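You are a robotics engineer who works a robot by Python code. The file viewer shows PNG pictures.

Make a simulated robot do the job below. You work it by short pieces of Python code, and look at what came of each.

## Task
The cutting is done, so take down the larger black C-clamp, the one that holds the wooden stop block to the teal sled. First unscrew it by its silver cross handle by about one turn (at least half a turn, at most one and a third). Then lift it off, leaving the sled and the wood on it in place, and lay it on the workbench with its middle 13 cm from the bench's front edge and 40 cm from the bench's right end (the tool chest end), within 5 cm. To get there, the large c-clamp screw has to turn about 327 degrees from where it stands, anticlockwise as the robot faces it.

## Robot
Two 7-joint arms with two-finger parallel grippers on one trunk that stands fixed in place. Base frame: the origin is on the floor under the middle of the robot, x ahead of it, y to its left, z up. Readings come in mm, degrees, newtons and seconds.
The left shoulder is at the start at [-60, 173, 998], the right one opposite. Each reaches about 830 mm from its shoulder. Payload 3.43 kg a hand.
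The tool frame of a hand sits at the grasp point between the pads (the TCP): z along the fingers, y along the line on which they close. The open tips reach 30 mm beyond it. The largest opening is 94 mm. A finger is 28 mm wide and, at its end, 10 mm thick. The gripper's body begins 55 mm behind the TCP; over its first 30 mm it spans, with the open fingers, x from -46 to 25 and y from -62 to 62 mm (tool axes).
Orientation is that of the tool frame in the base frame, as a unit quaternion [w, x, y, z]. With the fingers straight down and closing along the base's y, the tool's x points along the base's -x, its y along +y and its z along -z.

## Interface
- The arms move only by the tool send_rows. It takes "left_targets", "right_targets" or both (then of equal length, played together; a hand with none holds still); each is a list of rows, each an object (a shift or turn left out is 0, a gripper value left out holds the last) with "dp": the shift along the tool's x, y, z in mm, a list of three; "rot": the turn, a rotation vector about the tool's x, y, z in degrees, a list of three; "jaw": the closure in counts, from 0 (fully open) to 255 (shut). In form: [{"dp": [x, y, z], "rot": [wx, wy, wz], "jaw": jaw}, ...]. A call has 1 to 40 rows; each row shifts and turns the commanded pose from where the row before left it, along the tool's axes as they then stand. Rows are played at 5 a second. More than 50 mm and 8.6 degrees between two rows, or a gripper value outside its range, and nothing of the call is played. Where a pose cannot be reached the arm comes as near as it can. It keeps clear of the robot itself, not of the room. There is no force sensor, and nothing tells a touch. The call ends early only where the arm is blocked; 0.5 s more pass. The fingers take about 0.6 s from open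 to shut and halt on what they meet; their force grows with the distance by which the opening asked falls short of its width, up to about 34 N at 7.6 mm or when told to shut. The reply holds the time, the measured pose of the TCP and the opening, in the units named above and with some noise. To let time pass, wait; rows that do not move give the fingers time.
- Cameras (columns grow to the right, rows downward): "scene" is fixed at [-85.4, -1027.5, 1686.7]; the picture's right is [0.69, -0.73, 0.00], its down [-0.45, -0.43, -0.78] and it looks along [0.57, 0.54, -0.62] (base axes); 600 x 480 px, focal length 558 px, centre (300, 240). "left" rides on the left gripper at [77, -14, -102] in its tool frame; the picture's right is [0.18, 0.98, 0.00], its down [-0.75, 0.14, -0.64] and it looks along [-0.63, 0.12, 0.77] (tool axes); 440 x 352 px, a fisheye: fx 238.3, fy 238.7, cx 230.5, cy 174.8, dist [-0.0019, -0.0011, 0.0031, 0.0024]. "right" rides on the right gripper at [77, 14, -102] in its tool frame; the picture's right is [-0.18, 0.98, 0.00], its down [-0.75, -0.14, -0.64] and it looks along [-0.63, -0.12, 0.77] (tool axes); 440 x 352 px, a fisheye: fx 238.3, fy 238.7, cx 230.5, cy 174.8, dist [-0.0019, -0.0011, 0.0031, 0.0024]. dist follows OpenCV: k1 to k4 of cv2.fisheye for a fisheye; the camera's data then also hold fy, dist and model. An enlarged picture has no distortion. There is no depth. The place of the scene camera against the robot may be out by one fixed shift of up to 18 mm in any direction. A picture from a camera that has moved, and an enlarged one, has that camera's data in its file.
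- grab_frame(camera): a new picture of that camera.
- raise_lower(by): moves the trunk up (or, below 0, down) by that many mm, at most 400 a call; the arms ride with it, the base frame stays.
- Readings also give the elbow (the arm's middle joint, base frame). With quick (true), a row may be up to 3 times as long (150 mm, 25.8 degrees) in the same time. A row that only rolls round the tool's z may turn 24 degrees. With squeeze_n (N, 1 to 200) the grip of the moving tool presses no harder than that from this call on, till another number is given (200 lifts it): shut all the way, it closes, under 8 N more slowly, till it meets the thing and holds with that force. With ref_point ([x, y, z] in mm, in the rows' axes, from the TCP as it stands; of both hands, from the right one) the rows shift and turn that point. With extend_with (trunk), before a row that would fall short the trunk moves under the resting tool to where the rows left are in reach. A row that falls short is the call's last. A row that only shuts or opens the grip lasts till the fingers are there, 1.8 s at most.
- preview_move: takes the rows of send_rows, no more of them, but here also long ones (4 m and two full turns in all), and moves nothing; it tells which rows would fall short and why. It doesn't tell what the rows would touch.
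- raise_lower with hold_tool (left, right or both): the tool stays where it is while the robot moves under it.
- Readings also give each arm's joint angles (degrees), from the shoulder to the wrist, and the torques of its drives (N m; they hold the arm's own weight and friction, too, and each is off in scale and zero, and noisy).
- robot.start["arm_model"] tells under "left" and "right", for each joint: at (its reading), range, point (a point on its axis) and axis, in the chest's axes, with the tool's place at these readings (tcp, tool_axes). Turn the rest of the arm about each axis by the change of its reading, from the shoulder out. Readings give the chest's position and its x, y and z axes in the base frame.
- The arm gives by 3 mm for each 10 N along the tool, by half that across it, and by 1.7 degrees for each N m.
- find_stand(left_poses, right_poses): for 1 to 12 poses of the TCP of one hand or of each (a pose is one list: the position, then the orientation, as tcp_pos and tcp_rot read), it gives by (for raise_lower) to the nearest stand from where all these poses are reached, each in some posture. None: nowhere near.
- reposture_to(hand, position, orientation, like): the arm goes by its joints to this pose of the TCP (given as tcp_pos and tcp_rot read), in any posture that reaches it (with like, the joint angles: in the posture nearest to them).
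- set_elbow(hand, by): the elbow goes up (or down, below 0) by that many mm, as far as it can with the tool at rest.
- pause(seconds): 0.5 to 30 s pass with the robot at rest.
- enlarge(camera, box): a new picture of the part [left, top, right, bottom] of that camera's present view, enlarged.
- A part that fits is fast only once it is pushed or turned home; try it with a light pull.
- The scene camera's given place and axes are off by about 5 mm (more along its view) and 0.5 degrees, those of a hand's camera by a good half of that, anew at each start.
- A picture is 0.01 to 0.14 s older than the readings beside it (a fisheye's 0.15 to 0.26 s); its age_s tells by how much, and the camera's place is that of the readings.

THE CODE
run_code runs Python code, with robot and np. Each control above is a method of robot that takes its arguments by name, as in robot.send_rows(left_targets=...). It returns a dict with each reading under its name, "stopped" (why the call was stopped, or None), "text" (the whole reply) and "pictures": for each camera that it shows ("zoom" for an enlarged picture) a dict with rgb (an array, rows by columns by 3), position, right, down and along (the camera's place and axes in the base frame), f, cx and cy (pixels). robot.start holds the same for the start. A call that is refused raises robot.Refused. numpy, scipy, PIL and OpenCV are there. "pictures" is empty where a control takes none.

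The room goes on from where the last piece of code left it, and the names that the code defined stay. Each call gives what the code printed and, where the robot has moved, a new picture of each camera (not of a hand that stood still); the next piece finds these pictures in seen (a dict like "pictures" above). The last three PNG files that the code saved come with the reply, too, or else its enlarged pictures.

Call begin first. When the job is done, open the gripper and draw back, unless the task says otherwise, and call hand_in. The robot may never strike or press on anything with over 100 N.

Request:
begin()

```text
The code runs in /workdir/runs/start0.
time_s: 0.0
left_tcp_pos: [189.1, 285.2, 1227.2]
left_tcp_rot: [0.0, 0.0, 1.0, 0.0]
left_grip_width: 94.1
left_joint angles: [29.6, -21.4, 24.9, 82.8, -10.5, 105.8, -10.7]
left_joint torques: [-0.98, -5.97, 1.22, -5.37, 0.05, 0.02, 0.0]
left_elbow: [-81.5, 226.2, 1317.3]
right_tcp_pos: [311.2, -297.0, 1200.6]
right_tcp_rot: [0.0, -0.001, 1.0, 0.001]
right_grip_width: 94.2
right_joint angles: [22.2, 3.1, 32.4, 63.5, -23.8, 107.0, 0.2]
right_joint torques: [-2.23, -9.78, 1.88, -4.93, 0.02, 0.1, -0.06]
right_elbow: [32.6, -283.3, 1289.9]
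trunk travel left (down, up): [-275.0, 60.0]
chest position: [-90.0, -0.5, 1002.3]
chest axes: [[0.9891, 0.0, -0.1472], [0.0, 1.0, 0.0], [0.1472, 0.0, 0.9891]]
at 0 s; pictures: scene, right, left
```

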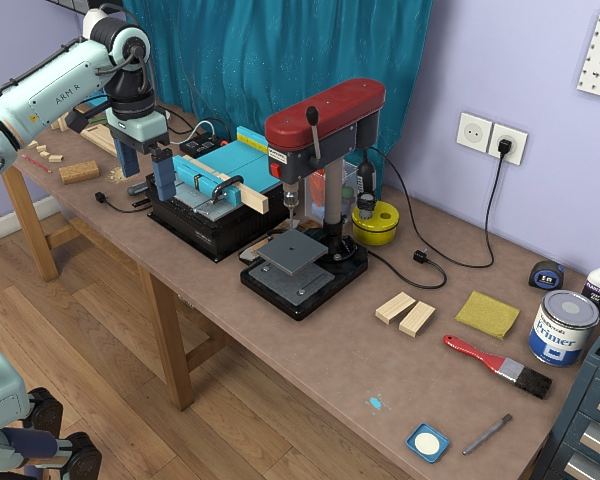

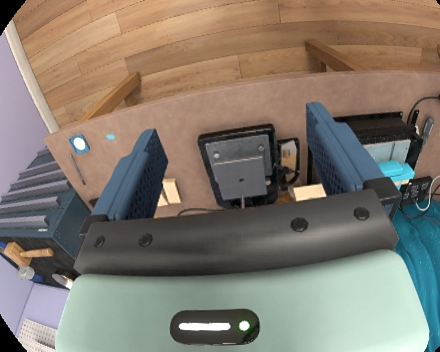

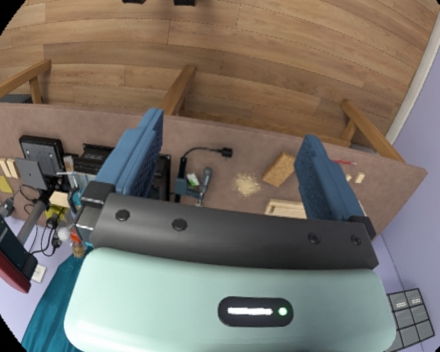

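```python
print({k:v for k,v in robot.start.items() if k not in ('pictures','text')})
for c,p in robot.start['pictures'].items():
    print(c,{k:(v if k!='rgb' else v.shape) for k,v in p.items()})
r=robot.enlarge(camera='scene',box=[140,120,300,248])
print(r['text'])
print({k:(v if k!='rgb' else v.shape) for k,v in r['pictures']['zoom'].items()})
r=robot.enlarge(camera='scene',box=[180,155,280,235])
```

```text
{'stopped': None, 'time_s': 0.0, 'left_tcp_pos': [189.1, 285.2, 1227.2], 'left_tcp_rot': [0.0, 0.0, 1.0, 0.0], 'left_grip_width': 94.1, 'left_joint angles': [29.6, -21.4, 24.9, 82.8, -10.5, 105.8, -10.7], 'left_joint torques': [-0.98, -5.97, 1.22, -5.37, 0.05, 0.02, 0.0], 'left_elbow': [-81.5, 226.2, 1317.3], 'right_tcp_pos': [311.2, -297.0, 1200.6], 'right_tcp_rot': [0.0, -0.001, 1.0, 0.001], 'right_grip_width': 94.2, 'right_joint angles': [22.2, 3.1, 32.4, 63.5, -23.8, 107.0, 0.2], 'right_joint torques': [-2.23, -9.78, 1.88, -4.93, 0.02, 0.1, -0.06], 'right_elbow': [32.6, -283.3, 1289.9], 'trunk travel left (down, up)': [-275.0, 60.0], 'chest position': [-90.0, -0.5, 1002.3], 'chest axes': [[0.9891, 0.0, -0.1472], [0.0, 1.0, 0.0], [0.1472, 0.0, 0.9891]], 'arm_model': {'left': {'at': [29.62, -21.41, 24.9, 82.76, -10.45, 105.84, -10.75], 'range': [[-129.0, 129.0], [-84.0, 118.0], [-147.0, 147.0], [2.0, 147.0], [-164.0, 164.0], [-115.0, 115.0], [-172.0, 172.0]], 'point': [[30.0, 119.2, -148.5], [30.0, 173.4, 0.0], [-0.7, 187.9, 90.6], [-38.9, 227.5, 312.3], [30.9, 249.1, 382.9], [212.0, 285.4, 465.7], [222.3, 285.4, 396.5]], 'axis': [[0.0, 0.3429, 0.9394], [-0.4942, 0.8166, -0.2981], [0.3173, -0.1498, -0.9364], [-0.1076, 0.9754, -0.1925], [-0.8947, -0.1794, -0.4091], [-0.1844, 0.9825, -0.0274], [-0.1472, 0.0, 0.9891]], 'slides': [False, False, False, False, False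, False, False], 'tcp': [242.2, 285.4, 263.0], 'tool_axes': [[-0.9891, 0.0, -0.1472], [0.0, 1.0, 0.0], [0.1472, 0.0, -0.9891]]}, 'right': {'at': [22.2, 3.14, 32.45, 63.55, -23.84, 107.01, 0.23], 'range': [[-129.0, 129.0], [-84.0, 118.0], [-147.0, 147.0], [2.0, 147.0], [-164.0, 164.0], [-115.0, 115.0], [-172.0, 172.0]], 'point': [[30.0, -119.2, -148.5], [30.0, -173.4, 0.0], [34.9, -208.4, 90.0], [81.3, -283.6, 300.7], [153.3, -297.7, 371.0], [335.9, -297.1, 458.2], [346.3, -297.0, 388.9]], 'axis': [[0.0, 0.3429, -0.9394], [0.3778, 0.8698, 0.3175], [0.0508, -0.3619, 0.9309], [-0.1772, 0.914, 0.365], [0.9026, 0.0031, 0.4305], [-0.0035, 1.0, 0.0002], [0.1476, 0.0007, -0.9891]], 'slides': [False, False, False, False, False, False, False], 'tcp': [366.2, -296.9, 255.4], 'tool_axes': [[-0.9891, 0.0005, -0.1476], [0.0004, 1.0, 0.0008], [0.1476, 0.0007, -0.9891]]}}}
scene {'position': array([  -85.4, -1027.5,  1686.7]), 'right': array([ 0.6859, -0.7277,  0.    ]), 'down': array([-0.4513, -0.4254, -0.7844]), 'along': array([ 0.5708,  0.5381, -0.6202]), 'f': 558.5, 'cx': 300.0, 'cy': 240.0, 'age_s': 0.029, 'rgb': (480, 600, 3)}
right {'position': array([ 232.1, -282.2, 1302.2]), 'right': array([0.1858, 0.9826, 0.0011]), 'down': array([ 0.7531, -0.1431,  0.6421]), 'along': array([ 0.631 , -0.1185, -0.7666]), 'f': 238.3, 'cx': 230.5, 'cy': 174.8, 'fy': 238.7, 'dist': array([-0.0019, -0.0011,  0.0031,  0.0024]), 'model': 'fisheye', 'age_s': 0.177, 'rgb': (352, 440, 3)}
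left {'position': array([ 110.9,  271. , 1329.3]), 'right': array([-1.835e-01,  9.830e-01,  7.000e-04]), 'down': array([0.753 , 0.14  , 0.6429]), 'along': array([ 0.6319,  0.1185, -0.7659]), 'f': 238.3, 'cx': 230.5, 'cy': 174.8, 'fy': 238.7, 'dist': array([-0.0019, -0.0011,  0.0031,  0.0024]), 'model': 'fisheye', 'age_s': 0.189, 'rgb': (352, 440, 3)}
3.75 times; it has an f, cx and cy of its own
{'position': array([  -85.4, -1027.5,  1686.7]), 'right': array([ 0.6859, -0.7277,  0.    ]), 'down': array([-0.4513, -0.4254, -0.7844]), 'along': array([ 0.5708,  0.5381, -0.6202]), 'f': 2094.4, 'cx': 600.0, 'cy': 450.0, 'age_s': 0.029, 'rgb': (480, 600, 3)}
at 0 s; pictures: 002_zoom.png, 003_zoom.png
```

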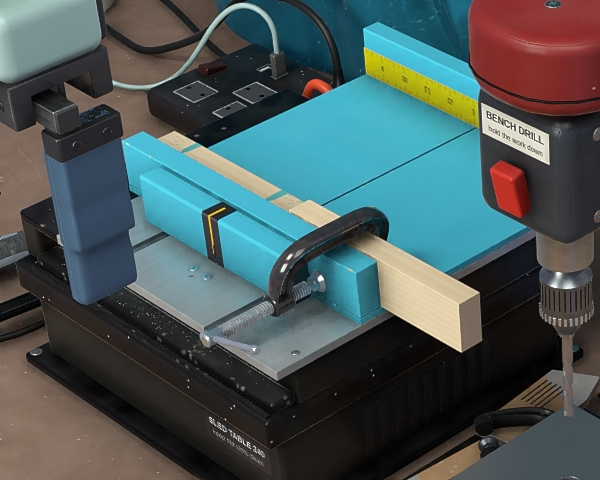

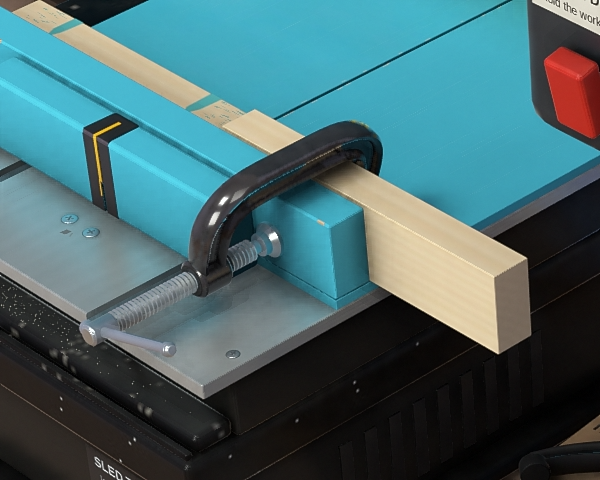

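```python
import cv2
from PIL import Image, ImageDraw
from scipy.spatial.transform import Rotation as Rot
np.set_printoptions(precision=2, suppress=True)
def ray(p,u,v):
    if p.get('model')=='fisheye':
        K=np.array([[p['f'],0,p['cx']],[0,p['fy'],p['cy']],[0,0,1.]])
        xd=(u-p['cx'])/p['f']; yd=(v-p['cy'])/p['fy']
        td=np.hypot(xd,yd); th=td; k=p['dist']
        for _ in range(20):
            g=th*(1+k[0]*th**2+k[1]*th**4+k[2]*th**6+k[3]*th**8)-td
            dg=1+3*k[0]*th**2+5*k[1]*th**4+7*k[2]*th**6+9*k[3]*th**8
            th-=g/dg
        s=np.sin(th)/td if td>1e-9 else 1
        d=np.array([xd*s,yd*s,np.cos(th)])
    else:
        d=np.array([(u-p['cx'])/p['f'],(v-p['cy'])/p.get('fy',p['f']),1.])
    w=d[0]*np.array(p['right'])+d[1]*np.array(p['down'])+d[2]*np.array(p['along'])
    return np.array(p['position'],float), w/np.linalg.norm(w)
def proj(p,X):
    d=np.array(X,float)-p['position']
    x,y,z=d@p['right'],d@p['down'],d@p['along']
    if p.get('model')=='fisheye':
        r=np.hypot(x,y); th=np.arctan2(r,z); k=p['dist']
        td=th*(1+k[0]*th**2+k[1]*th**4+k[2]*th**6+k[3]*th**8)
        return np.array([p['cx']+p['f']*td*x/r,p['cy']+p['fy']*td*y/r])
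    return np.array([p['cx']+p['f']*x/z,p['cy']+p.get('fy',p['f'])*y/z])
def tri(obs):
    A=np.zeros((3,3));b=np.zeros(3);R=[]
    for p,u,v in obs:
        o,d=ray(p,u,v);M=np.eye(3)-np.outer(d,d);A+=M;b+=M@o;R.append((o,M))
    X=np.linalg.solve(A,b)
    return X,[round(float(np.linalg.norm(M@(X-o))),1) for o,M in R]
def onplane(p,u,v,val,ax=2):
    o,d=ray(p,u,v);return o+d*(val-o[ax])/d[ax]
def q2R(q): return Rot.from_quat([q[1],q[2],q[3],q[0]])
def R2q(R):
    q=R.as_quat();return [q[3],q[0],q[1],q[2]]
def save(p,name,scale=1):
    im=Image.fromarray(p['rgb'])
    if scale!=1: im=im.resize((int(im.width*scale),int(im.height*scale)),Image.LANCZOS)
    im.save(name)
P={}
def zoom(cam,box,name=None):
    z=robot.enlarge(camera=cam,box=[int(round(b)) for b in box])['pictures']['zoom']
    if name: P[name]=z
    return z
P['s0']=robot.start['pictures']['scene'];P['r0']=robot.start['pictures']['right'];P['l0']=robot.start['pictures']['left']
P['s_clamp']=r['pictures']['zoom']
zoom('right',[260,80,440,224],'r0z')
zoom('left',[40,110,190,230],'l0z')
zoom('right',[30,80,210,224],'r0z2')
```

```text
at 0 s; pictures: 004_zoom.png, 005_zoom.png, 006_zoom.png
```

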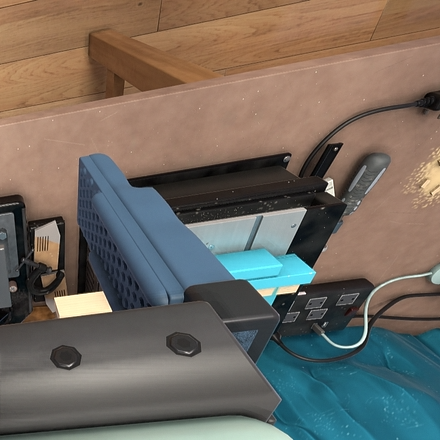

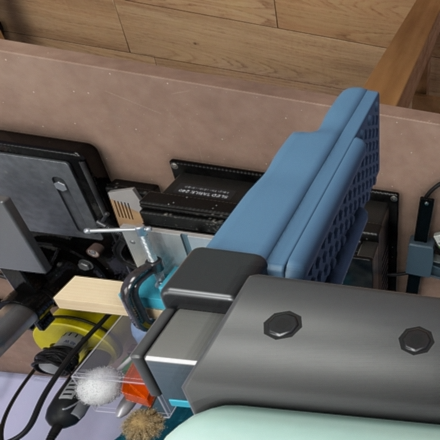

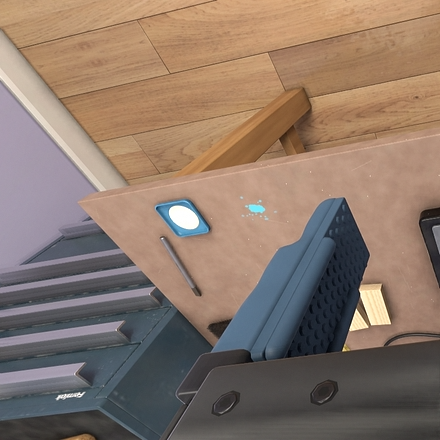

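```python
print('hub',tri([(P['s_clamp'],90,333),(P['l0z'],146,230)]))
print('bar end',tri([(P['s_clamp'],169,350),(P['l0z'],86,231)]))
print('block end top near',tri([(P['s_clamp'],495,275),(P['l0z'],72,277)]))
print('block end top far',tri([(P['s_clamp'],527,257),(P['l0z'],54,300)]))
print('teal spot',tri([(P['s0'],376,403),(P['r0z2'],256,209)]))
print('lid',tri([(P['s0'],428,443),(P['r0z2'],183,217)]))
zoom('scene',[330,300,600,480],'s_right')
zoom('scene',[0,100,200,260],'s_left')
```

```text
hub (array([541.55, -84.77, 901.56]), [3.7, 3.7])
bar end (array([ 540.92, -137.07,  917.68]), [5.1, 5.1])
block end top near (array([ 651.3 , -198.  ,  911.17]), [19.2, 19.2])
block end top far (array([ 663.7 , -210.01,  928.62]), [10.6, 10.6])
teal spot (array([ 487.27, -683.33,  757.7 ]), [8.4, 8.4])
lid (array([ 479.41, -805.72,  760.76]), [10.3, 10.3])
at 0 s; pictures: 007_zoom.png, 008_zoom.png
```

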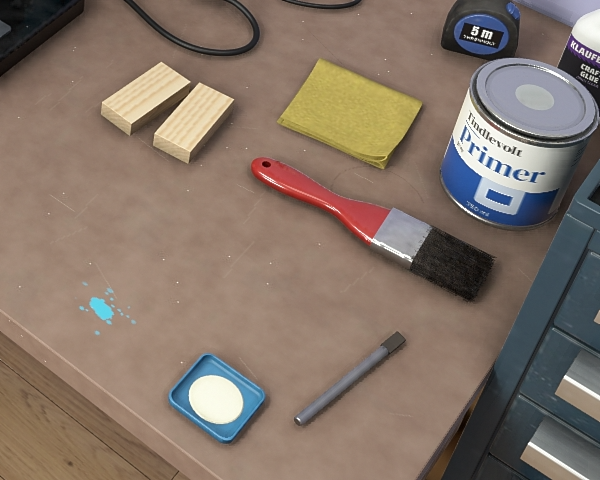

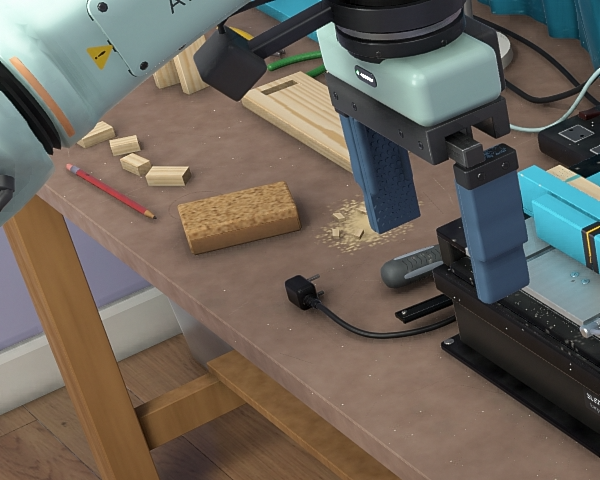

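```python
S={'last':robot.start}
def upd(r):
    S['last']=r; return r
def cur(h):
    r=S['last']; return np.array(r[h+'_tcp_pos'],float), q2R(r[h+'_tcp_rot'])
def frame(z,xhint):
    z=np.array(z,float);z/=np.linalg.norm(z);x=np.array(xhint,float);x=x-z*(x@z);x/=np.linalg.norm(x)
    return Rot.from_matrix(np.column_stack([x,np.cross(z,x),z]))
def rows_to(p0,R0,p1,R1,step=30,ang=7,jaw=None,n=None):
    p1=np.array(p1,float)
    rv=(R0.inv()*R1).as_rotvec()
    if n is None: n=max(1,int(np.ceil(max(np.linalg.norm(p1-p0)/step,np.degrees(np.linalg.norm(rv))/ang))))
    rows=[]
    for i in range(n):
        Ri=R0*Rot.from_rotvec(rv*i/n)
        row={'dp':[float(a) for a in Ri.inv().apply((p1-p0)/n)],'rot':[float(a) for a in np.degrees(rv)/n]}
        if jaw is not None: row['jaw']=jaw
        rows.append(row)
    return rows
def show(r=None,hands=('left','right')):
    r=r or S['last']
    print('t',r['time_s'],'stopped',r['stopped'],'chest',r['chest position'],r['chest axes'][0])
    for h in hands:
        R=q2R(r[h+'_tcp_rot']).as_matrix()
        print(h,r[h+'_tcp_pos'],'x',R[:,0],'z',R[:,2],'w',r[h+'_grip_width'],'\n   q',r[h+'_joint angles'],'tq',r[h+'_joint torques'],'elb',r[h+'_elbow'])
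def go(h,p1,R1=None,step=30,ang=7,jaw=None,preview=False,**kw):
    p0,R0=cur(h)
    if R1 is None: R1=R0
    rows=rows_to(p0,R0,p1,R1,step,ang,jaw)
    if preview:
        return robot.preview_move(**{h+'_targets':rows})['text']
    for i in range(0,len(rows),40):
        r=upd(robot.send_rows(**{h+'_targets':rows[i:i+40]},**kw))
        if r['stopped']: print('STOP',r['stopped']);break
    return r
def pose(p,R): return [float(a) for a in p]+[float(a) for a in R2q(R)]
def tilt(deg): 
    a=np.radians(deg);return np.array([np.sin(a),0,-np.cos(a)])
hubp=[pose([525,-85,901],frame([1,0,0],x)) for x in ([0,0,1],[0,1,0],[0,-1,0],[0,0,-1])]
for t in (0,15,30,45):
    sp=[pose([650,-85,960],frame(tilt(t),[-1,0,0]))]
    print(t,'L spine+R hub',robot.find_stand(left_poses=sp,right_poses=hubp[:1])['text'])
    print(t,'R spine+L hub',robot.find_stand(right_poses=sp,left_poses=hubp[:1])['text'])
    print(t,'R place',robot.find_stand(right_poses=[pose([550,-540,795],frame(tilt(t),[-1,0,0]))])['text'])
```

```text
0 L spine+R hub by: None
0 R spine+L hub by: None
0 R place by: None
15 L spine+R hub by: None
15 R spine+L hub by: None
15 R place by: None
30 L spine+R hub by: None
30 R spine+L hub by: None
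30 R place by: None
45 L spine+R hub by: None
45 R spine+L hub by: 0.0
45 R place by: None
at 0 s; pictures: scene
```

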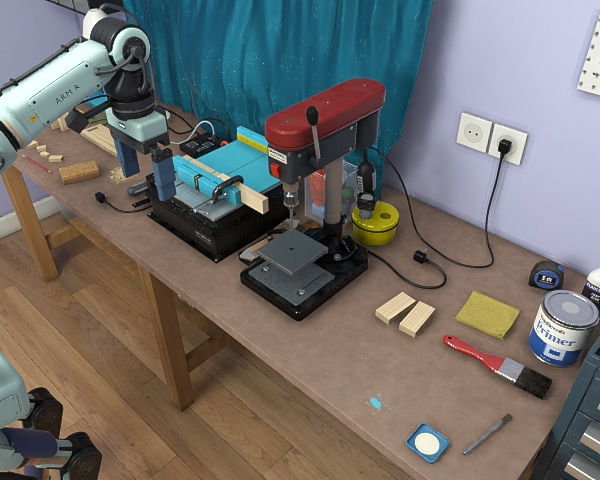

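```python
show()
for by in (-70,-70):
    r=upd(robot.raise_lower(by=by));show();print(r['trunk travel left (down, up)'])
```

```text
t 0.0 stopped None chest [-90.0, -0.5, 1002.3] [0.9891, 0.0, -0.1472]
left [189.1, 285.2, 1227.2] x [-1.  0.  0.] z [ 0.  0. -1.] w 94.1 
   q [29.6, -21.4, 24.9, 82.8, -10.5, 105.8, -10.7] tq [-0.98, -5.97, 1.22, -5.37, 0.05, 0.02, 0.0] elb [-81.5, 226.2, 1317.3]
right [311.2, -297.0, 1200.6] x [-1. -0. -0.] z [-0.  0. -1.] w 94.2 
   q [22.2, 3.1, 32.4, 63.5, -23.8, 107.0, 0.2] tq [-2.23, -9.78, 1.88, -4.93, 0.02, 0.1, -0.06] elb [32.6, -283.3, 1289.9]
t 1.5 stopped None chest [-104.7, 0.1, 932.5] [0.9834, 0.0, -0.1816]
left [189.8, 284.9, 1158.4] x [-1.  0.  0.] z [ 0.  0. -1.] w 94.1 
   q [14.5, -18.3, 18.3, 79.8, -15.4, 107.3, -4.3] tq [-0.8, -7.06, 1.46, -5.01, 0.09, -0.08, -0.01] elb [-84.1, 255.8, 1238.0]
right [311.6, -296.3, 1132.4] x [-1. -0. -0.] z [-0.  0. -1.] w 94.2 
   q [5.8, 4.6, 16.3, 58.4, -23.9, 108.3, -0.8] tq [-1.54, -10.0, 1.94, -4.84, 0.1, 0.03, -0.07] elb [41.3, -279.7, 1211.7]
[-205.0, 130.0]
t 3.0 stopped None chest [-107.4, -0.5, 866.5] [0.9789, 0.0, -0.2045]
left [187.8, 285.2, 1086.7] x [-1.  0.  0.] z [ 0.  0. -1.] w 94.1 
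   q [7.6, -18.8, 14.5, 80.2, -17.1, 107.2, -2.2] tq [-0.86, -6.66, 1.69, -4.97, 0.08, -0.05, 0.0] elb [-85.1, 262.4, 1172.6]
right [309.7, -296.4, 1061.3] x [-1. -0. -0.] z [-0.  0. -1.] w 94.2 
   q [-1.5, 3.6, 8.4, 58.5, -23.1, 107.6, -1.3] tq [-1.43, -9.78, 1.77, -4.88, 0.11, 0.04, -0.03] elb [31.9, -277.8, 1147.7]
[-135.0, 200.0]
at 3 s; pictures: scene, right, left
```

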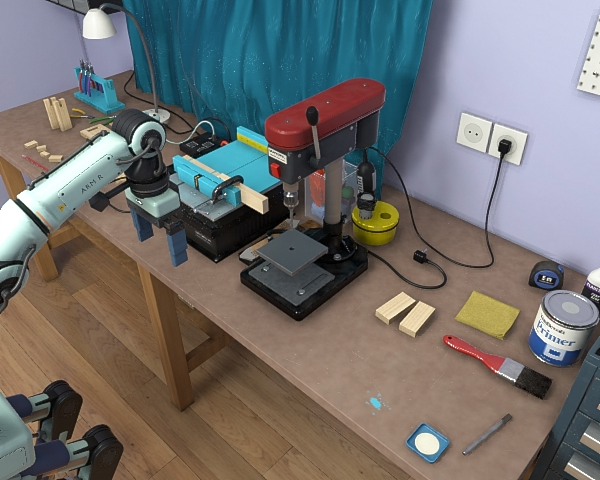

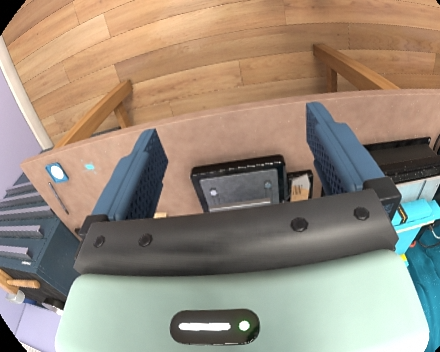

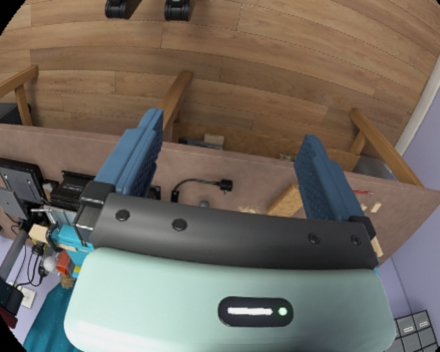

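```python
from scipy.optimize import least_squares
AM=robot.start['arm_model']
def fk(h,q,chest=None,full=False):
    m=AM[h]
    if chest is None: chest=(S['last']['chest position'],S['last']['chest axes'])
    cp=np.array(chest[0],float);CA=np.array(chest[1],float).T
    R=np.eye(3);t=np.zeros(3);pts=[]
    for i in range(7):
        a=np.array(m['axis'][i]);a=a/np.linalg.norm(a);p=np.array(m['point'][i])
        pts.append(cp+CA@(R@p+t))
        Ri=Rot.from_rotvec(a*np.radians(q[i]-m['at'][i])).as_matrix()
        t=R@(p-Ri@p)+t;R=R@Ri
    pos=cp+CA@(R@np.array(m['tcp'])+t)
    Rt=CA@R@np.array(m['tool_axes']).T
    if full: return pos,Rot.from_matrix(Rt),np.array(pts)
    return pos,Rot.from_matrix(Rt)
for h in ('left','right'):
    p,R,pts=fk(h,S['last'][h+'_joint angles'],full=True);print(h,p,R.as_matrix()[:,2],pts)
    print(np.linalg.norm(pts[3]-pts[1]),np.linalg.norm(pts[5]-pts[3]),np.linalg.norm(p-pts[5]))
P['r1']=seen['right'];P['l1']=seen['left']
zoom('right',[0,110,120,230],'r1z')
zoom('right',[100,60,340,220],'r1z2')
```

```text
left [ 189.7   285.22 1087.27] [ 0.  0. -1.] [[-108.4   118.7   715.  ]
 [ -78.03  172.9   860.37]
 [ -90.4   200.44  952.29]
 [ -84.11  264.29 1171.53]
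 [  -3.71  277.74 1232.17]
 [ 189.46  285.09 1292.22]
 [ 189.53  285.13 1222.25]]
324.36357385817365 299.73412096168397 204.94408816575765
right [ 311.2  -297.51 1061.18] [-0.  0. -1.] [[-108.4  -119.7   715.  ]
 [ -78.04 -173.9   860.37]
 [ -53.54 -206.86  947.91]
 [  37.85 -277.3  1145.11]
 [ 118.4  -293.1  1205.01]
 [ 311.22 -297.61 1266.24]
 [ 311.26 -297.54 1196.16]]
324.3497013034154 299.6923834393599 205.05785099231423
at 3 s; pictures: 025_zoom.png, 026_zoom.png
```

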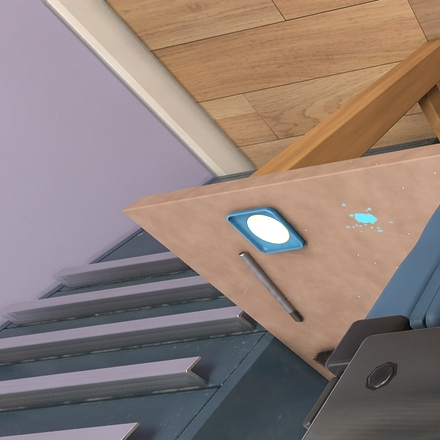

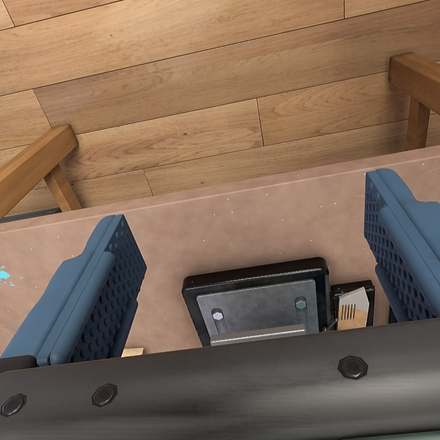

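```python
print('spot',tri([(P['r0z2'],256,209),(P['r1z'],364,218)]))
print('corner',tri([(P['r0z2'],78,200),(P['r1z'],123,210)]))
for z in (750,760):
    print(z,'corner',onplane(P['r1z'],123,210,z),'front',onplane(P['r1z'],440,160,z),onplane(P['r1z2'],300,178,z),'end',onplane(P['r1z'],325,378,z),'spot',onplane(P['r1z'],364,218,z))
    print('  scene front',onplane(P['s0'],200,311,z),onplane(P['s0'],415,479,z),'end',onplane(P['s0'],518,479,z),onplane(P['s0'],552,428,z),'spot',onplane(P['s0'],376,403,z))
C=np.array([600,-85,915.])
def lookpose(target,z,dist,xh): 
    R=frame(z,xh);return np.array(target)-R.apply([0,0,dist]),R
pl,Rl=lookpose(C,[0.62,-0.5,-0.6],230,[0,0,1])
pr,Rr=lookpose(C,[0.9,0.25,-0.3],230,[0,0,1])
print(pl,pr)
pl2,Rl2=lookpose(C,[0.62,-0.5,-0.6],230,[0,0,-1])
pr2,Rr2=lookpose(C,[0.9,0.25,-0.3],230,[0,0,-1])
print(go('left',pl2,Rl2,preview=True));print(go('right',pr2,Rr2,preview=True))
```

```text
spot (array([ 476.17, -676.12,  761.94]), [0.1, 0.1])
corner (array([ 410.03, -929.64,  768.19]), [1.7, 1.7])
750 corner [ 419.87 -958.87  750.  ] front [ 427.15 -559.06  750.  ] [ 419.27 -248.78  750.  ] end [ 781.54 -963.    750.  ] spot [ 483.34 -687.86  750.  ]
  scene front [ 422.84 -228.2   750.  ] [ 423.1  -825.42  750.  ] end [ 547.06 -956.93  750.  ] [ 686.18 -956.99  750.  ] spot [ 501.93 -680.1   750.  ]
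760 corner [ 415.35 -942.52  760.  ] front [ 422.46 -552.38  760.  ] [ 414.77 -249.6   760.  ] end [ 768.27 -946.55  760.  ] spot [ 477.29 -678.06  760.  ]
  scene front [ 417.41 -236.73  760.  ] [ 417.67 -827.58  760.  ] end [ 540.31 -957.68  760.  ] [ 677.94 -957.74  760.  ] spot [ 495.66 -683.81  760.  ]
[ 457.     30.32 1053.39] [ 389.01 -143.61  985.33]
every row is in reach
every row is in reach
at 3 s; pictures: scene
```

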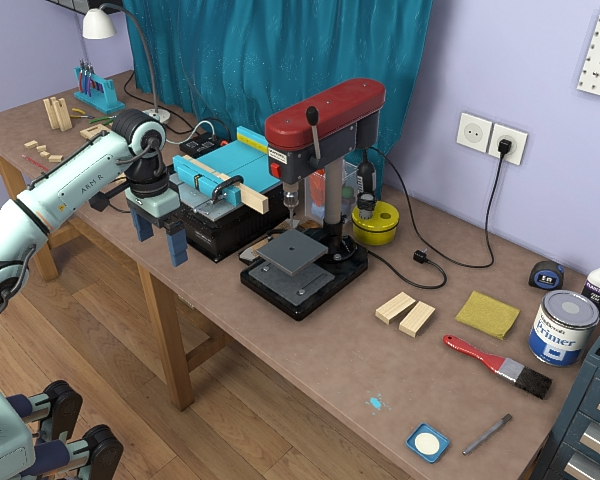

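```python
go('left',pl2,Rl2);go('right',pr2,Rr2);show()
def zoom_at(cam,X,half,name=None):
    p=robot.grab_frame(camera=cam)['pictures'][cam]
    u,v=proj(p,X);H,W=p['rgb'].shape[:2]
    hw=half*1.25 if cam=='scene' else half
    u=min(max(u,hw),W-hw);v=min(max(v,half),H-half)
    return zoom(cam,[u-hw,v-half,u+hw,v+half],name)
zoom_at('left',[610,-85,915],70,'l2z');zoom_at('right',[580,-95,915],50,'r2z');
```

```text
t 9.1 stopped None chest [-107.5, -0.5, 866.4] [0.9789, 0.0, -0.2043]
left [459.0, 30.7, 1053.7] x [-0.47  0.38 -0.8 ] z [ 0.62 -0.5  -0.6 ] w 94.1 
   q [-4.8, 9.1, 26.4, 80.6, -13.8, 39.2, -16.9] tq [-4.07, -12.48, 3.51, -6.13, 0.27, -0.91, -0.01] elb [62.4, 259.8, 1138.8]
right [390.8, -143.9, 985.5] x [-0.29 -0.08 -0.95] z [ 0.92  0.25 -0.3 ] w 94.2 
   q [20.1, -16.2, 28.3, 127.6, -23.7, -14.1, 6.7] tq [-1.08, -5.53, 1.76, -6.24, 0.1, -1.12, -0.13] elb [-65.1, -248.0, 1174.1]
at 9 s; pictures: scene, right, left, 033_zoom.png, 035_zoom.png
```

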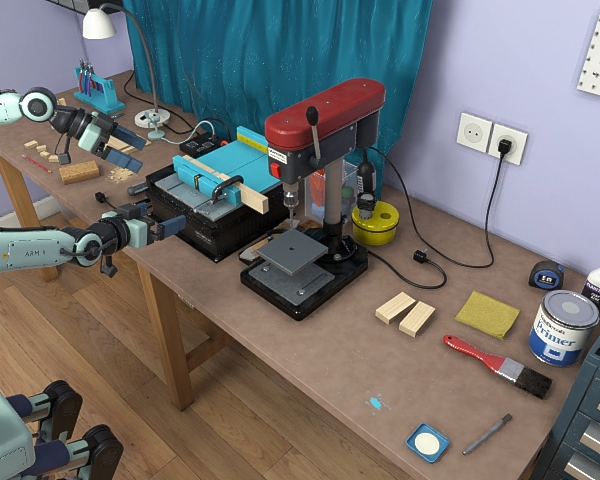

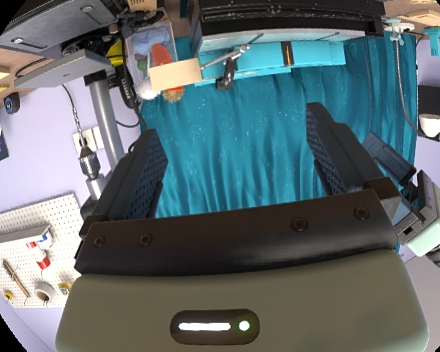

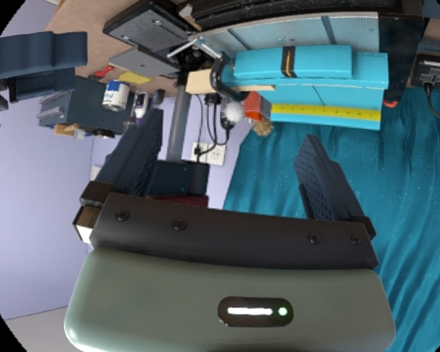

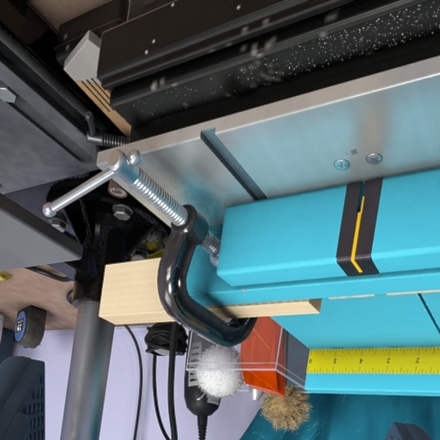

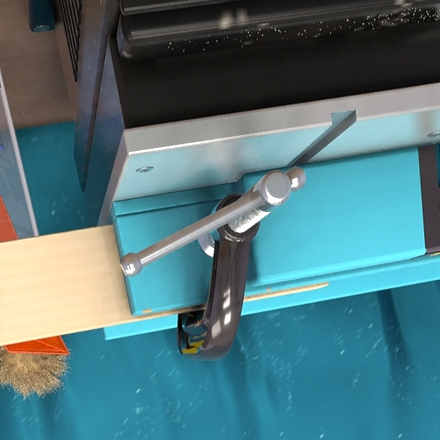

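```python
L,Rz,Sc=P['l2z'],P['r2z'],P['s_clamp']
def T(name,*obs):
    X,e=tri(list(obs));print(name,X,e);return X
ballA=T('ball long',(L,49,210),(Rz,131,264))
ballB=T('ball short',(L,134,158),(Rz,295,178))
hubface=T('hub face',(L,114,159),(Rz,276,187))
T('table corner top',(L,100,167),(Rz,128,153))
T('slot',(L,202,136),(Rz,332,125))
T('block end near top',(L,100,322),(Rz,0,344))
print('scene', proj(Sc,ballA),proj(Sc,hubface),proj(Sc,ballB))
save(L,'a.png',2.5);save(Rz,'b.png',2.5)
```

```text
ball long [ 535.06 -134.85  921.35] [3.7, 3.7]
ball short [533.59 -81.19 906.52] [4.3, 4.3]
hub face [529.02 -88.64 908.47] [4.0, 4.0]
table corner top [ 556.58 -126.86  888.84] [4.2, 4.2]
slot [552.82 -60.53 890.1 ] [3.8, 3.8]
block end near top [ 630.52 -185.51  937.87] [8.0, 8.0]
scene [146.61 357.93] [ 64.65 344.18] [ 62.75 335.94]
at 9 s; pictures: a.png, b.png
```

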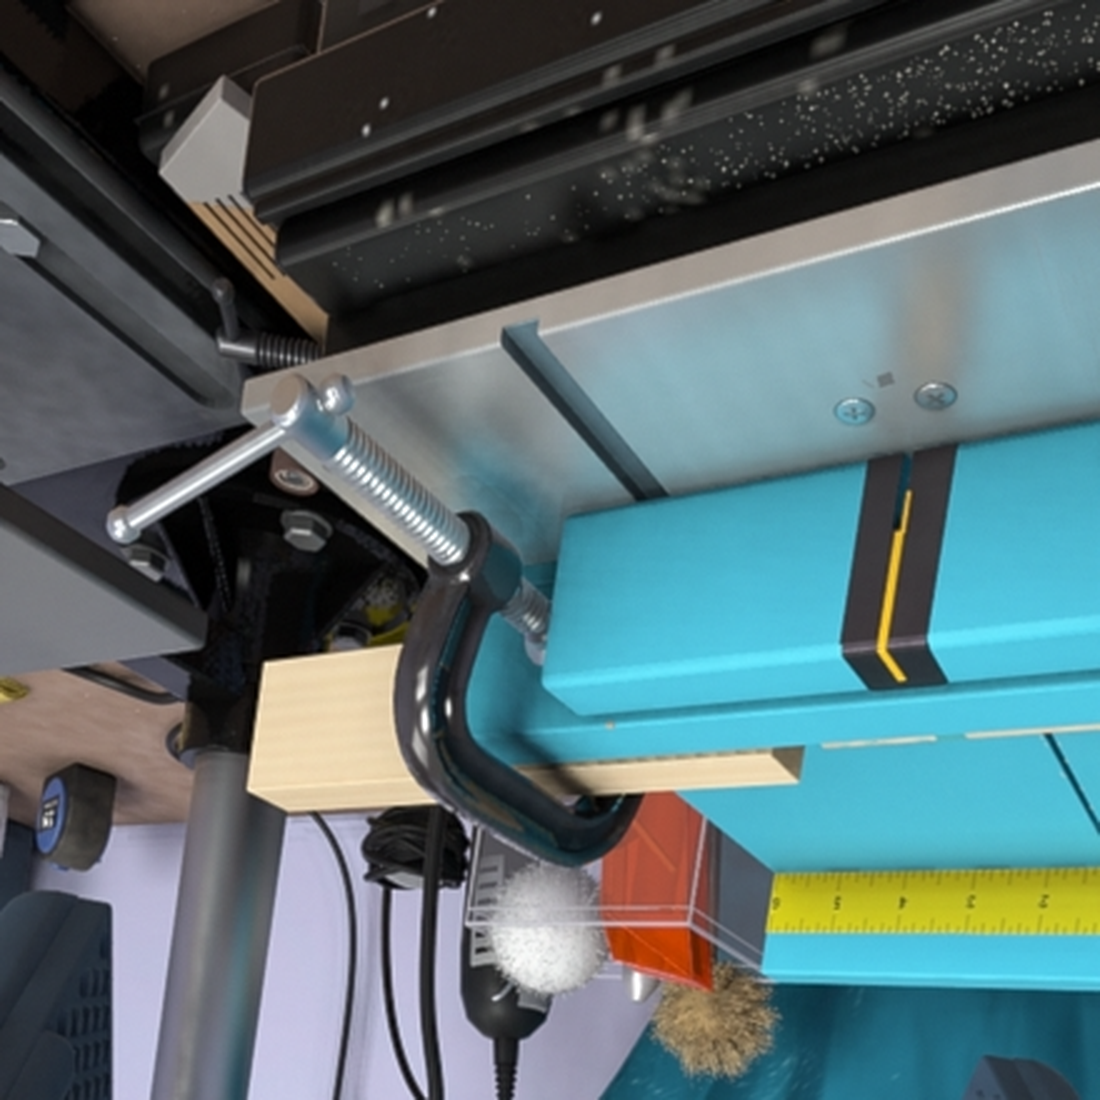

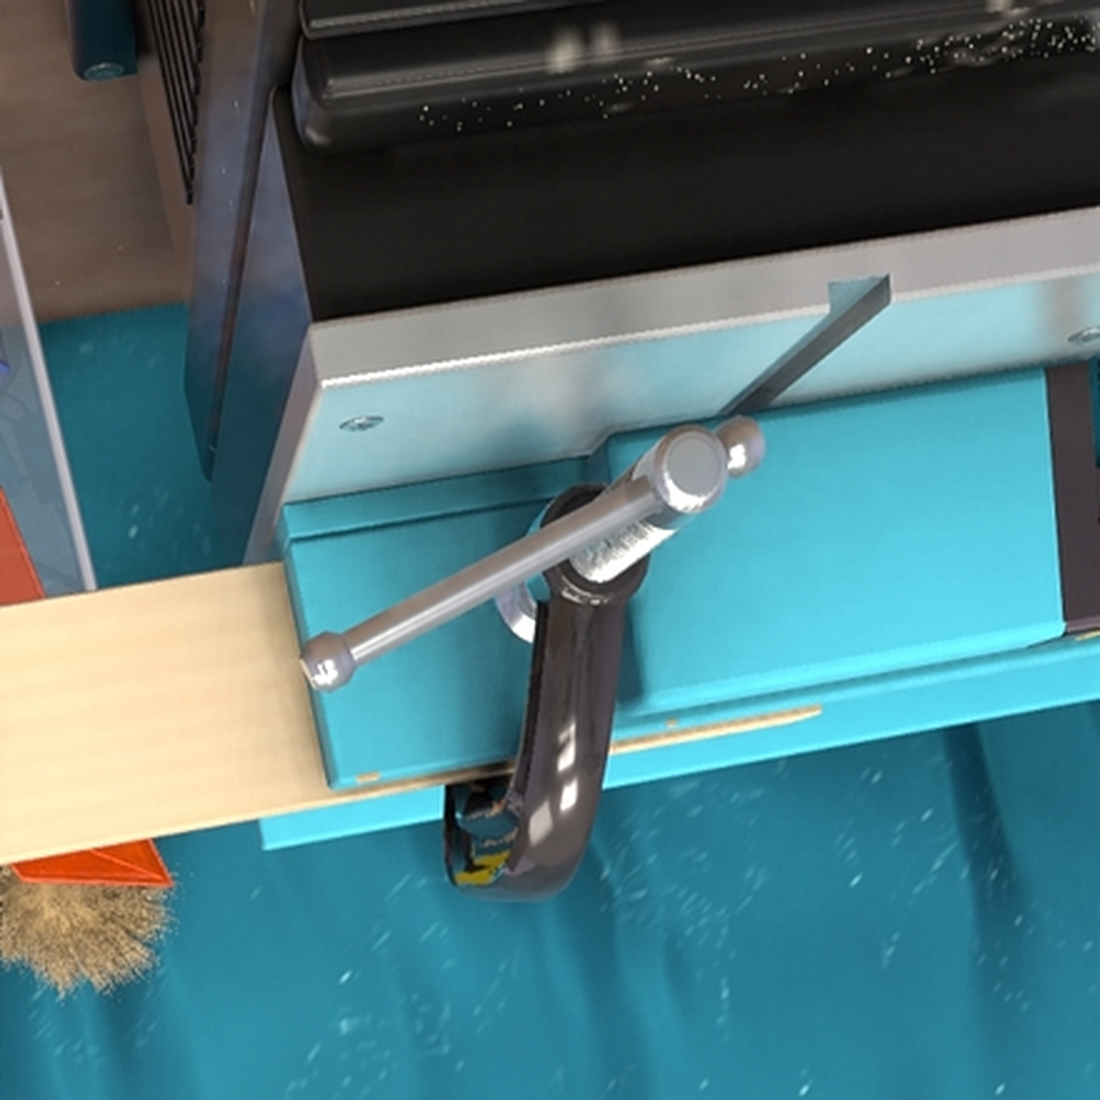

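```python
for i in range(5):
    r=upd(robot.pause(seconds=0.5))
    print(r['left_tcp_pos'],r['left_tcp_rot'],r['right_tcp_pos'],r['right_tcp_rot'])
    print('   fk',fk('left',r['left_joint angles'])[0],fk('right',r['right_joint angles'])[0])
for i in range(3):
    g=robot.grab_frame(camera='right');p=g['pictures']['right'];print(p['position'],list(p['along']),list(p['right']))
print(g.keys());print(g['text'])
```

```text
[459.2, 30.9, 1053.6] [0.422, 0.298, 0.843, -0.148] [390.9, -143.8, 985.4] [0.585, -0.108, 0.8, 0.077]
   fk [ 459.3    30.31 1053.28] [ 390.88 -145.38  985.67]
[459.2, 30.9, 1053.6] [0.422, 0.298, 0.843, -0.148] [391.0, -143.9, 985.5] [0.584, -0.108, 0.801, 0.077]
   fk [ 459.49   29.98 1052.45] [ 390.76 -145.45  985.38]
[459.2, 30.9, 1053.6] [0.422, 0.298, 0.843, -0.148] [390.9, -143.9, 985.6] [0.584, -0.109, 0.8, 0.078]
   fk [ 459.49   29.98 1052.45] [ 390.76 -145.45  985.38]
[459.2, 30.9, 1053.6] [0.422, 0.298, 0.843, -0.148] [390.9, -143.9, 985.5] [0.584, -0.109, 0.8, 0.078]
   fk [ 459.49   29.98 1052.45] [ 390.76 -145.45  985.38]
[459.2, 30.9, 1053.6] [0.422, 0.298, 0.843, -0.148] [390.9, -143.9, 985.5] [0.584, -0.109, 0.8, 0.078]
   fk [ 459.49   29.98 1052.45] [ 390.76 -145.45  985.38]
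[ 268.9 -162.8  941.9] [np.float64(0.9211), np.float64(0.1293), np.float64(0.3673)] [np.float64(-0.2042), np.float64(0.9635), np.float64(0.173)]
[ 268.9 -162.8  941.9] [np.float64(0.9211), np.float64(0.1293), np.float64(0.3673)] [np.float64(-0.2042), np.float64(0.9635), np.float64(0.173)]
[ 268.9 -162.8  941.9] [np.float64(0.9211), np.float64(0.1293), np.float64(0.3673)] [np.float64(-0.2042), np.float64(0.9635), np.float64(0.173)]
dict_keys(['stopped', 'text', 'taken', 'pictures'])
taken
at 12 s; pictures: scene
```

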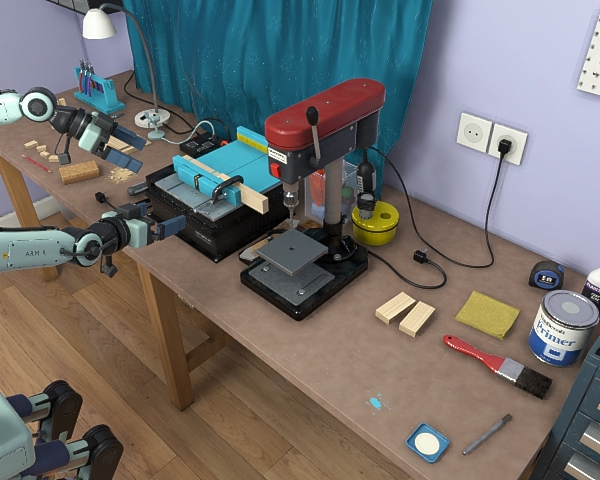

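```python
views=[]
def snap(h,X,half,name):
    z=zoom_at(h,X,half,name)
    p,R=cur(h)
    z['tcp']=p;z['R']=R;z['hand']=h
    return z
for n,h in (('l2z','left'),('r2z','right')):
    P[n]['tcp'],P[n]['R']=cur(h);P[n]['hand']=h
upd(robot.raise_lower(by=140));show()
def hubR(ang,axis=[1,0,0]):
    # ang: direction of tool x (camera) as robot faces it: 0 = right(-y), 90 = up
    a=np.radians(ang);return frame(axis,[0,-np.cos(a),np.sin(a)])
print(go('right',[420,-88,915],hubR(-90),preview=True))
go('right',[420,-88,915],hubR(-90));show()
snap('right',[570,-90,915],60,'r3');
```

```text
t 14.0 stopped None chest [-89.4, -0.1, 1002.1] [0.9892, 0.0, -0.1468]
left [457.0, 29.5, 1193.1] x [-0.47  0.38 -0.8 ] z [ 0.62 -0.5  -0.6 ] w 94.1 
   q [-8.7, 8.0, 19.9, 85.1, -9.8, 37.8, -18.5] tq [-4.28, -10.5, 3.27, -6.56, 0.14, -0.81, 0.05] elb [60.6, 257.0, 1288.7]
right [389.8, -144.6, 1124.3] x [-0.29 -0.08 -0.95] z [ 0.92  0.25 -0.31] w 94.2 
   q [10.2, -15.2, 19.8, 130.6, -12.3, -12.8, -5.8] tq [-1.28, -5.51, 1.82, -6.97, -0.05, -0.92, -0.04] elb [-63.7, -261.1, 1309.3]
every row is in reach
t 16.2 stopped None chest [-88.9, -0.1, 1002.3] [0.9891, 0.0, -0.1472]
left [458.8, 29.9, 1192.5] x [-0.47  0.38 -0.8 ] z [ 0.62 -0.5  -0.6 ] w 94.1 
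   q [-8.8, 8.1, 19.9, 84.9, -9.9, 37.9, -18.4] tq [-3.69, -11.32, 3.36, -6.19, 0.29, -0.91, -0.02] elb [59.4, 257.9, 1286.4]
right [416.6, -88.2, 915.4] x [ 0.  0. -1.] z [1. 0. 0.] w 94.2 
   q [12.1, 43.4, 27.6, 136.6, 2.9, -95.9, -39.1] tq [-3.81, -11.91, 4.27, -1.55, -0.76, -0.72, -0.02] elb [205.4, -278.9, 1146.4]
at 16 s; pictures: scene, right, left, 050_zoom.png
```

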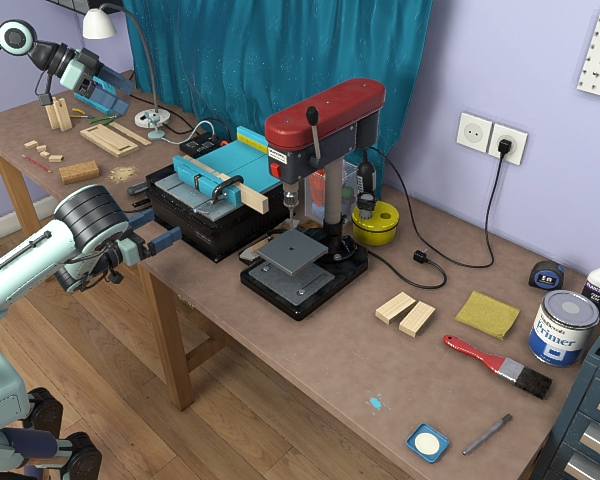

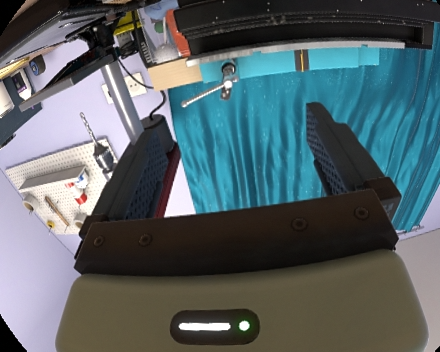

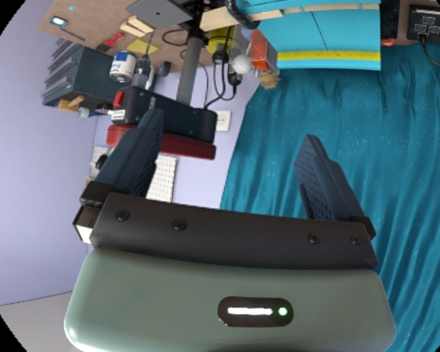

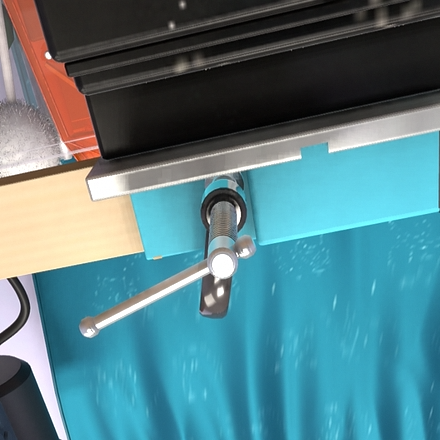

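```python
def roll(h,deg,step=15,**kw):
    n=int(np.ceil(abs(deg)/step))
    r=upd(robot.send_rows(**{h+'_targets':[{'rot':[0,0,deg/n]} for _ in range(n)]},**kw))
    if r['stopped']:print('STOP',r['stopped'])
    return r
roll('right',-90);show(hands=['right']);snap('right',[570,-90,915],60,'r4')
roll('right',180);show(hands=['right']);snap('right',[570,-90,915],60,'r5')
roll('right',90);show(hands=['right']);snap('right',[570,-90,915],60,'r6');
```

```text
t 18.0 stopped None chest [-89.3, 0.2, 1002.0] [0.9891, 0.0, -0.147]
right [419.1, -89.0, 914.7] x [ 0.01 -1.    0.  ] z [ 1.  0. -0.] w 94.2 
   q [-10.4, 39.5, 2.5, 136.0, 8.9, -93.5, -112.8] tq [-4.1, -11.15, 2.25, -2.41, -0.36, -1.03, -0.13] elb [199.1, -209.9, 1189.9]
t 20.9 stopped None chest [-90.4, -0.6, 1001.3] [0.989, 0.0, -0.1478]
right [419.9, -87.8, 915.9] x [0. 1. 0.] z [ 1. -0.  0.] w 94.2 
   q [35.0, 59.6, 54.4, 135.8, -7.4, -94.5, 25.3] tq [-3.15, -10.79, 5.49, -0.44, -1.12, -0.54, -0.02] elb [201.5, -356.5, 1048.2]
t 22.6 stopped None chest [-89.5, -1.4, 1003.6] [0.9894, 0.0, -0.1454]
right [420.0, -87.8, 916.1] x [ 0.   -0.01  1.  ] z [ 1.  0. -0.] w 94.2 
   q [50.1, 91.8, 75.8, 135.9, -20.1, -85.3, 79.2] tq [-2.98, -8.98, 5.89, 2.33, -1.23, 0.44, -0.02] elb [158.2, -380.8, 874.8]
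at 23 s; pictures: scene, right, 054_zoom.png, 057_zoom.png, 060_zoom.png
```

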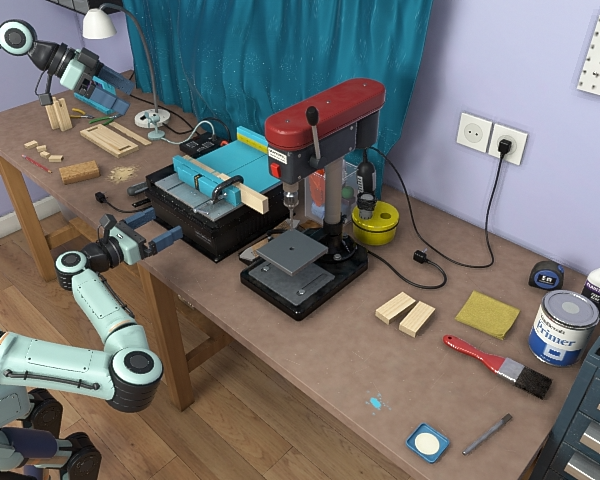

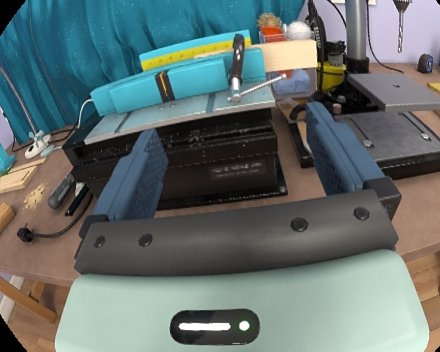

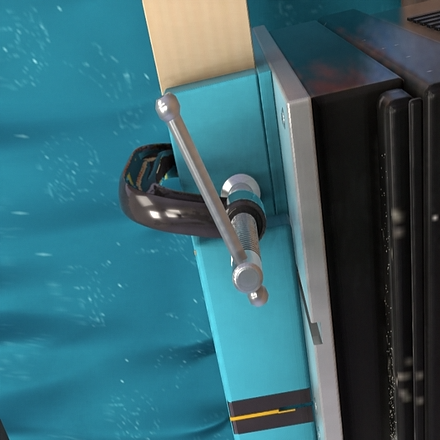

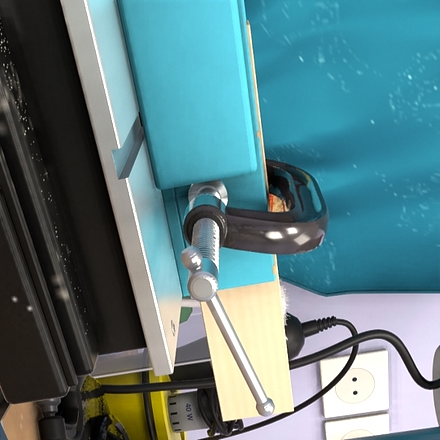

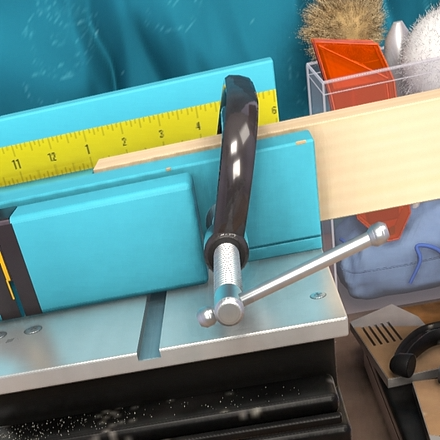

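```python
OBS={
'A':{'r2z':(131,264),'r3':(89,327),'r4':(167,107),'r5':(265,407),'r6':(378,235),'l2z':(49,210)},
'hub':{'r2z':(276,187),'r3':(223,264),'r4':(248,277),'r5':(202,286),'r6':(229,312),'l2z':(114,159)},
'B':{'r2z':(295,178),'r3':(245,247),'r4':(258,296),'r5':(191,257),'r6':(207,318),'l2z':(134,158)},
'tc':{'r2z':(128,153),'r3':(93,200),'r4':(288,100),'r5':(168,373),'r6':(346,317),'l2z':(98,166)},
'fc':{'r2z':(133,315),'r3':(146,260),'r5':(276,279),'r6':(314,137)},
'slot':{'r2z':(331,126),'r3':(301,159),'r4':(310,322),'r5':(119,179),'r6':(160,357),'l2z':(202,137)},
}
CAL={'left':np.zeros(6),'right':np.zeros(6)}
def corr(p,c=None):
    if 'hand' not in p: return p
    if c is None: c=CAL[p['hand']]
    R=p['R'];q=dict(p)
    dR=Rot.from_rotvec(R.apply(np.radians(c[3:])))
    q['position']=p['position']+R.apply(c[:3])
    for k in ('right','down','along'): q[k]=dR.apply(p[k])
    return q
def bundle(hands,verbose=True):
    names=[n for n in OBS if sum(P[v]['hand'] in hands for v in OBS[n])>=2]
    vs=sorted({v for n in names for v in OBS[n] if P[v]['hand'] in hands})
    X0=[tri([(P[v],*uv) for v,uv in OBS[n].items() if v in vs])[0] for n in names]
    nh=len(hands)
    def res(x,det=False):
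        c={h:x[6*i:6*i+6] for i,h in enumerate(hands)}
        dv=x[6*nh:6*nh+6*len(vs)].reshape(-1,6)
        X=x[6*nh+6*len(vs):].reshape(-1,3)
        cams={v:corr(P[v],c[P[v]['hand']]+dv[i]) for i,v in enumerate(vs)}
        out=[]
        for n,Xn in zip(names,X):
            for v,uv in OBS[n].items():
                if v in vs:
                    e=proj(cams[v],Xn)-uv;out+=list(e/1.0)
                    if det and np.linalg.norm(e)>2:print('  big',n,v,e)
        for h in hands: out+=list(c[h][:3]/3)+list(c[h][3:]/0.3)
        out+=list((dv/np.array([.7,.7,.7,.1,.1,.1])).ravel())
        return np.array(out)
    x0=np.concatenate([np.zeros(6*nh+6*len(vs)),np.ravel(X0)])
    s=least_squares(res,x0);res(s.x,True)
    for i,h in enumerate(hands): CAL[h]=s.x[6*i:6*i+6];print(h,CAL[h])
    dv=s.x[6*nh:6*nh+6*len(vs)].reshape(-1,6)
    for i,v in enumerate(vs): P[v]['dv']=dv[i];print(' ',v,dv[i])
    X=dict(zip(names,s.x[6*nh+6*len(vs):].reshape(-1,3)))
    for n in X: print(n,X[n])
    print('cost',s.cost)
    return X
XP=bundle(['right'])
def ik(h,p,R,q0,chest=None,w=0.02):
    rg=np.array(AM[h]['range'])
    def f(q):
        pp,RR=fk(h,q,chest)
        return np.concatenate([pp-p,np.degrees((RR*R.inv()).as_rotvec())*3,w*(q-q0)])
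    s=least_squares(f,np.clip(q0,rg[:,0]+1,rg[:,1]-1),bounds=(rg[:,0],rg[:,1]))
    return s.x,np.linalg.norm(s.fun[:6])
for t in (35,45):
  for q0 in ([0,30,30,40,0,60,160],[0,30,30,40,0,60,-160],[0,30,30,40,150,-60,0],[0,30,30,40,-150,-60,0]):
    q,e=ik('left',np.array([600,-88,965.]),frame(tilt(t),[0,0,1]),np.array(q0,float));print(t,q,round(e,1),fk('left',q,full=True)[2][3])
```

```text
big B r5 [-2.5   0.38]
  big tc r5 [ 2.41 -0.41]
  big slot r2z [ 0.1  -3.27]
  big slot r5 [2.62 0.57]
  big slot r6 [-0.01 -3.28]
right [-3.59 -2.24  0.18 -0.07  0.11  0.09]
  r2z [ 0.16 -0.06 -0.31  0.02  0.04 -0.07]
  r3 [ 0.5   0.18 -0.43  0.01  0.03 -0.02]
  r4 [-0.65 -0.04 -0.28 -0.02 -0.1   0.08]
  r5 [-0.81 -0.08  0.62 -0.02 -0.05 -0.03]
  r6 [ 0.6  -0.12  0.41 -0.    0.08  0.04]
A [ 530.38 -135.64  921.07]
hub [526.71 -89.65 908.14]
B [530.81 -82.26 906.06]
tc [ 551.69 -127.72  888.84]
fc [ 624.79 -128.86  931.37]
slot [549.48 -62.18 889.41]
cost 41.31854215957691
35 [ -52.8    88.75 -112.85   50.57   89.66   62.47  172.  ] 21.1 [ 173.21  -43.26 1066.81]
35 [ -32.43   64.71   -3.6    31.48  -38.57   57.66 -142.76] 0.0 [ 219.99   55.6  1114.84]
35 [-29.21  64.84   8.62  31.48 129.31 -59.88  39.86] 0.0 [ 224.61   63.22 1110.91]
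35 [ -43.88   70.58  -54.2    31.48 -164.    -55.08   21.8 ] 0.0 [ 203.36   19.07 1111.3 ]
45 [ -57.04   91.59 -111.46   57.51   89.31   52.61  172.  ] 8.8 [ 154.37  -64.07 1059.25]
45 [ -36.95   56.98  -11.72   52.59  -48.44   39.85 -126.37] 0.0 [ 201.59   64.38 1158.27]
45 [-30.71  56.57   2.84  52.6  117.11 -44.51  58.36] 0.0 [ 212.44   82.95 1151.39]
45 [ -53.65   67.6   -59.23   52.6  -164.    -34.16   22.09] 0.0 [ 169.17   -5.37 1145.21]
at 23 s; pictures: none, as the robot has not moved
```

```python
C=np.array([605,-88,925.])
p1,R1=lookpose(C,[0.62,-0.5,-0.6],190,[-0.6,-0.8,0])
p1b,R1b=lookpose(C,[0.62,-0.5,-0.6],190,[0.6,0.8,0])
_,R0=cur('left')
print(np.degrees((R0.inv()*R1).as_rotvec()),np.degrees((R0.inv()*R1b).as_rotvec()),p1)
print(go('left',p1,R1,preview=True));print(go('left',p1b,R1b,preview=True))
```

```text
[ -0.05   0.16 -91.3 ] [ 0.16  0.05 88.7 ] [ 486.87    7.27 1039.32]
every row is in reach
every row is in reach
at 23 s; pictures: scene
```

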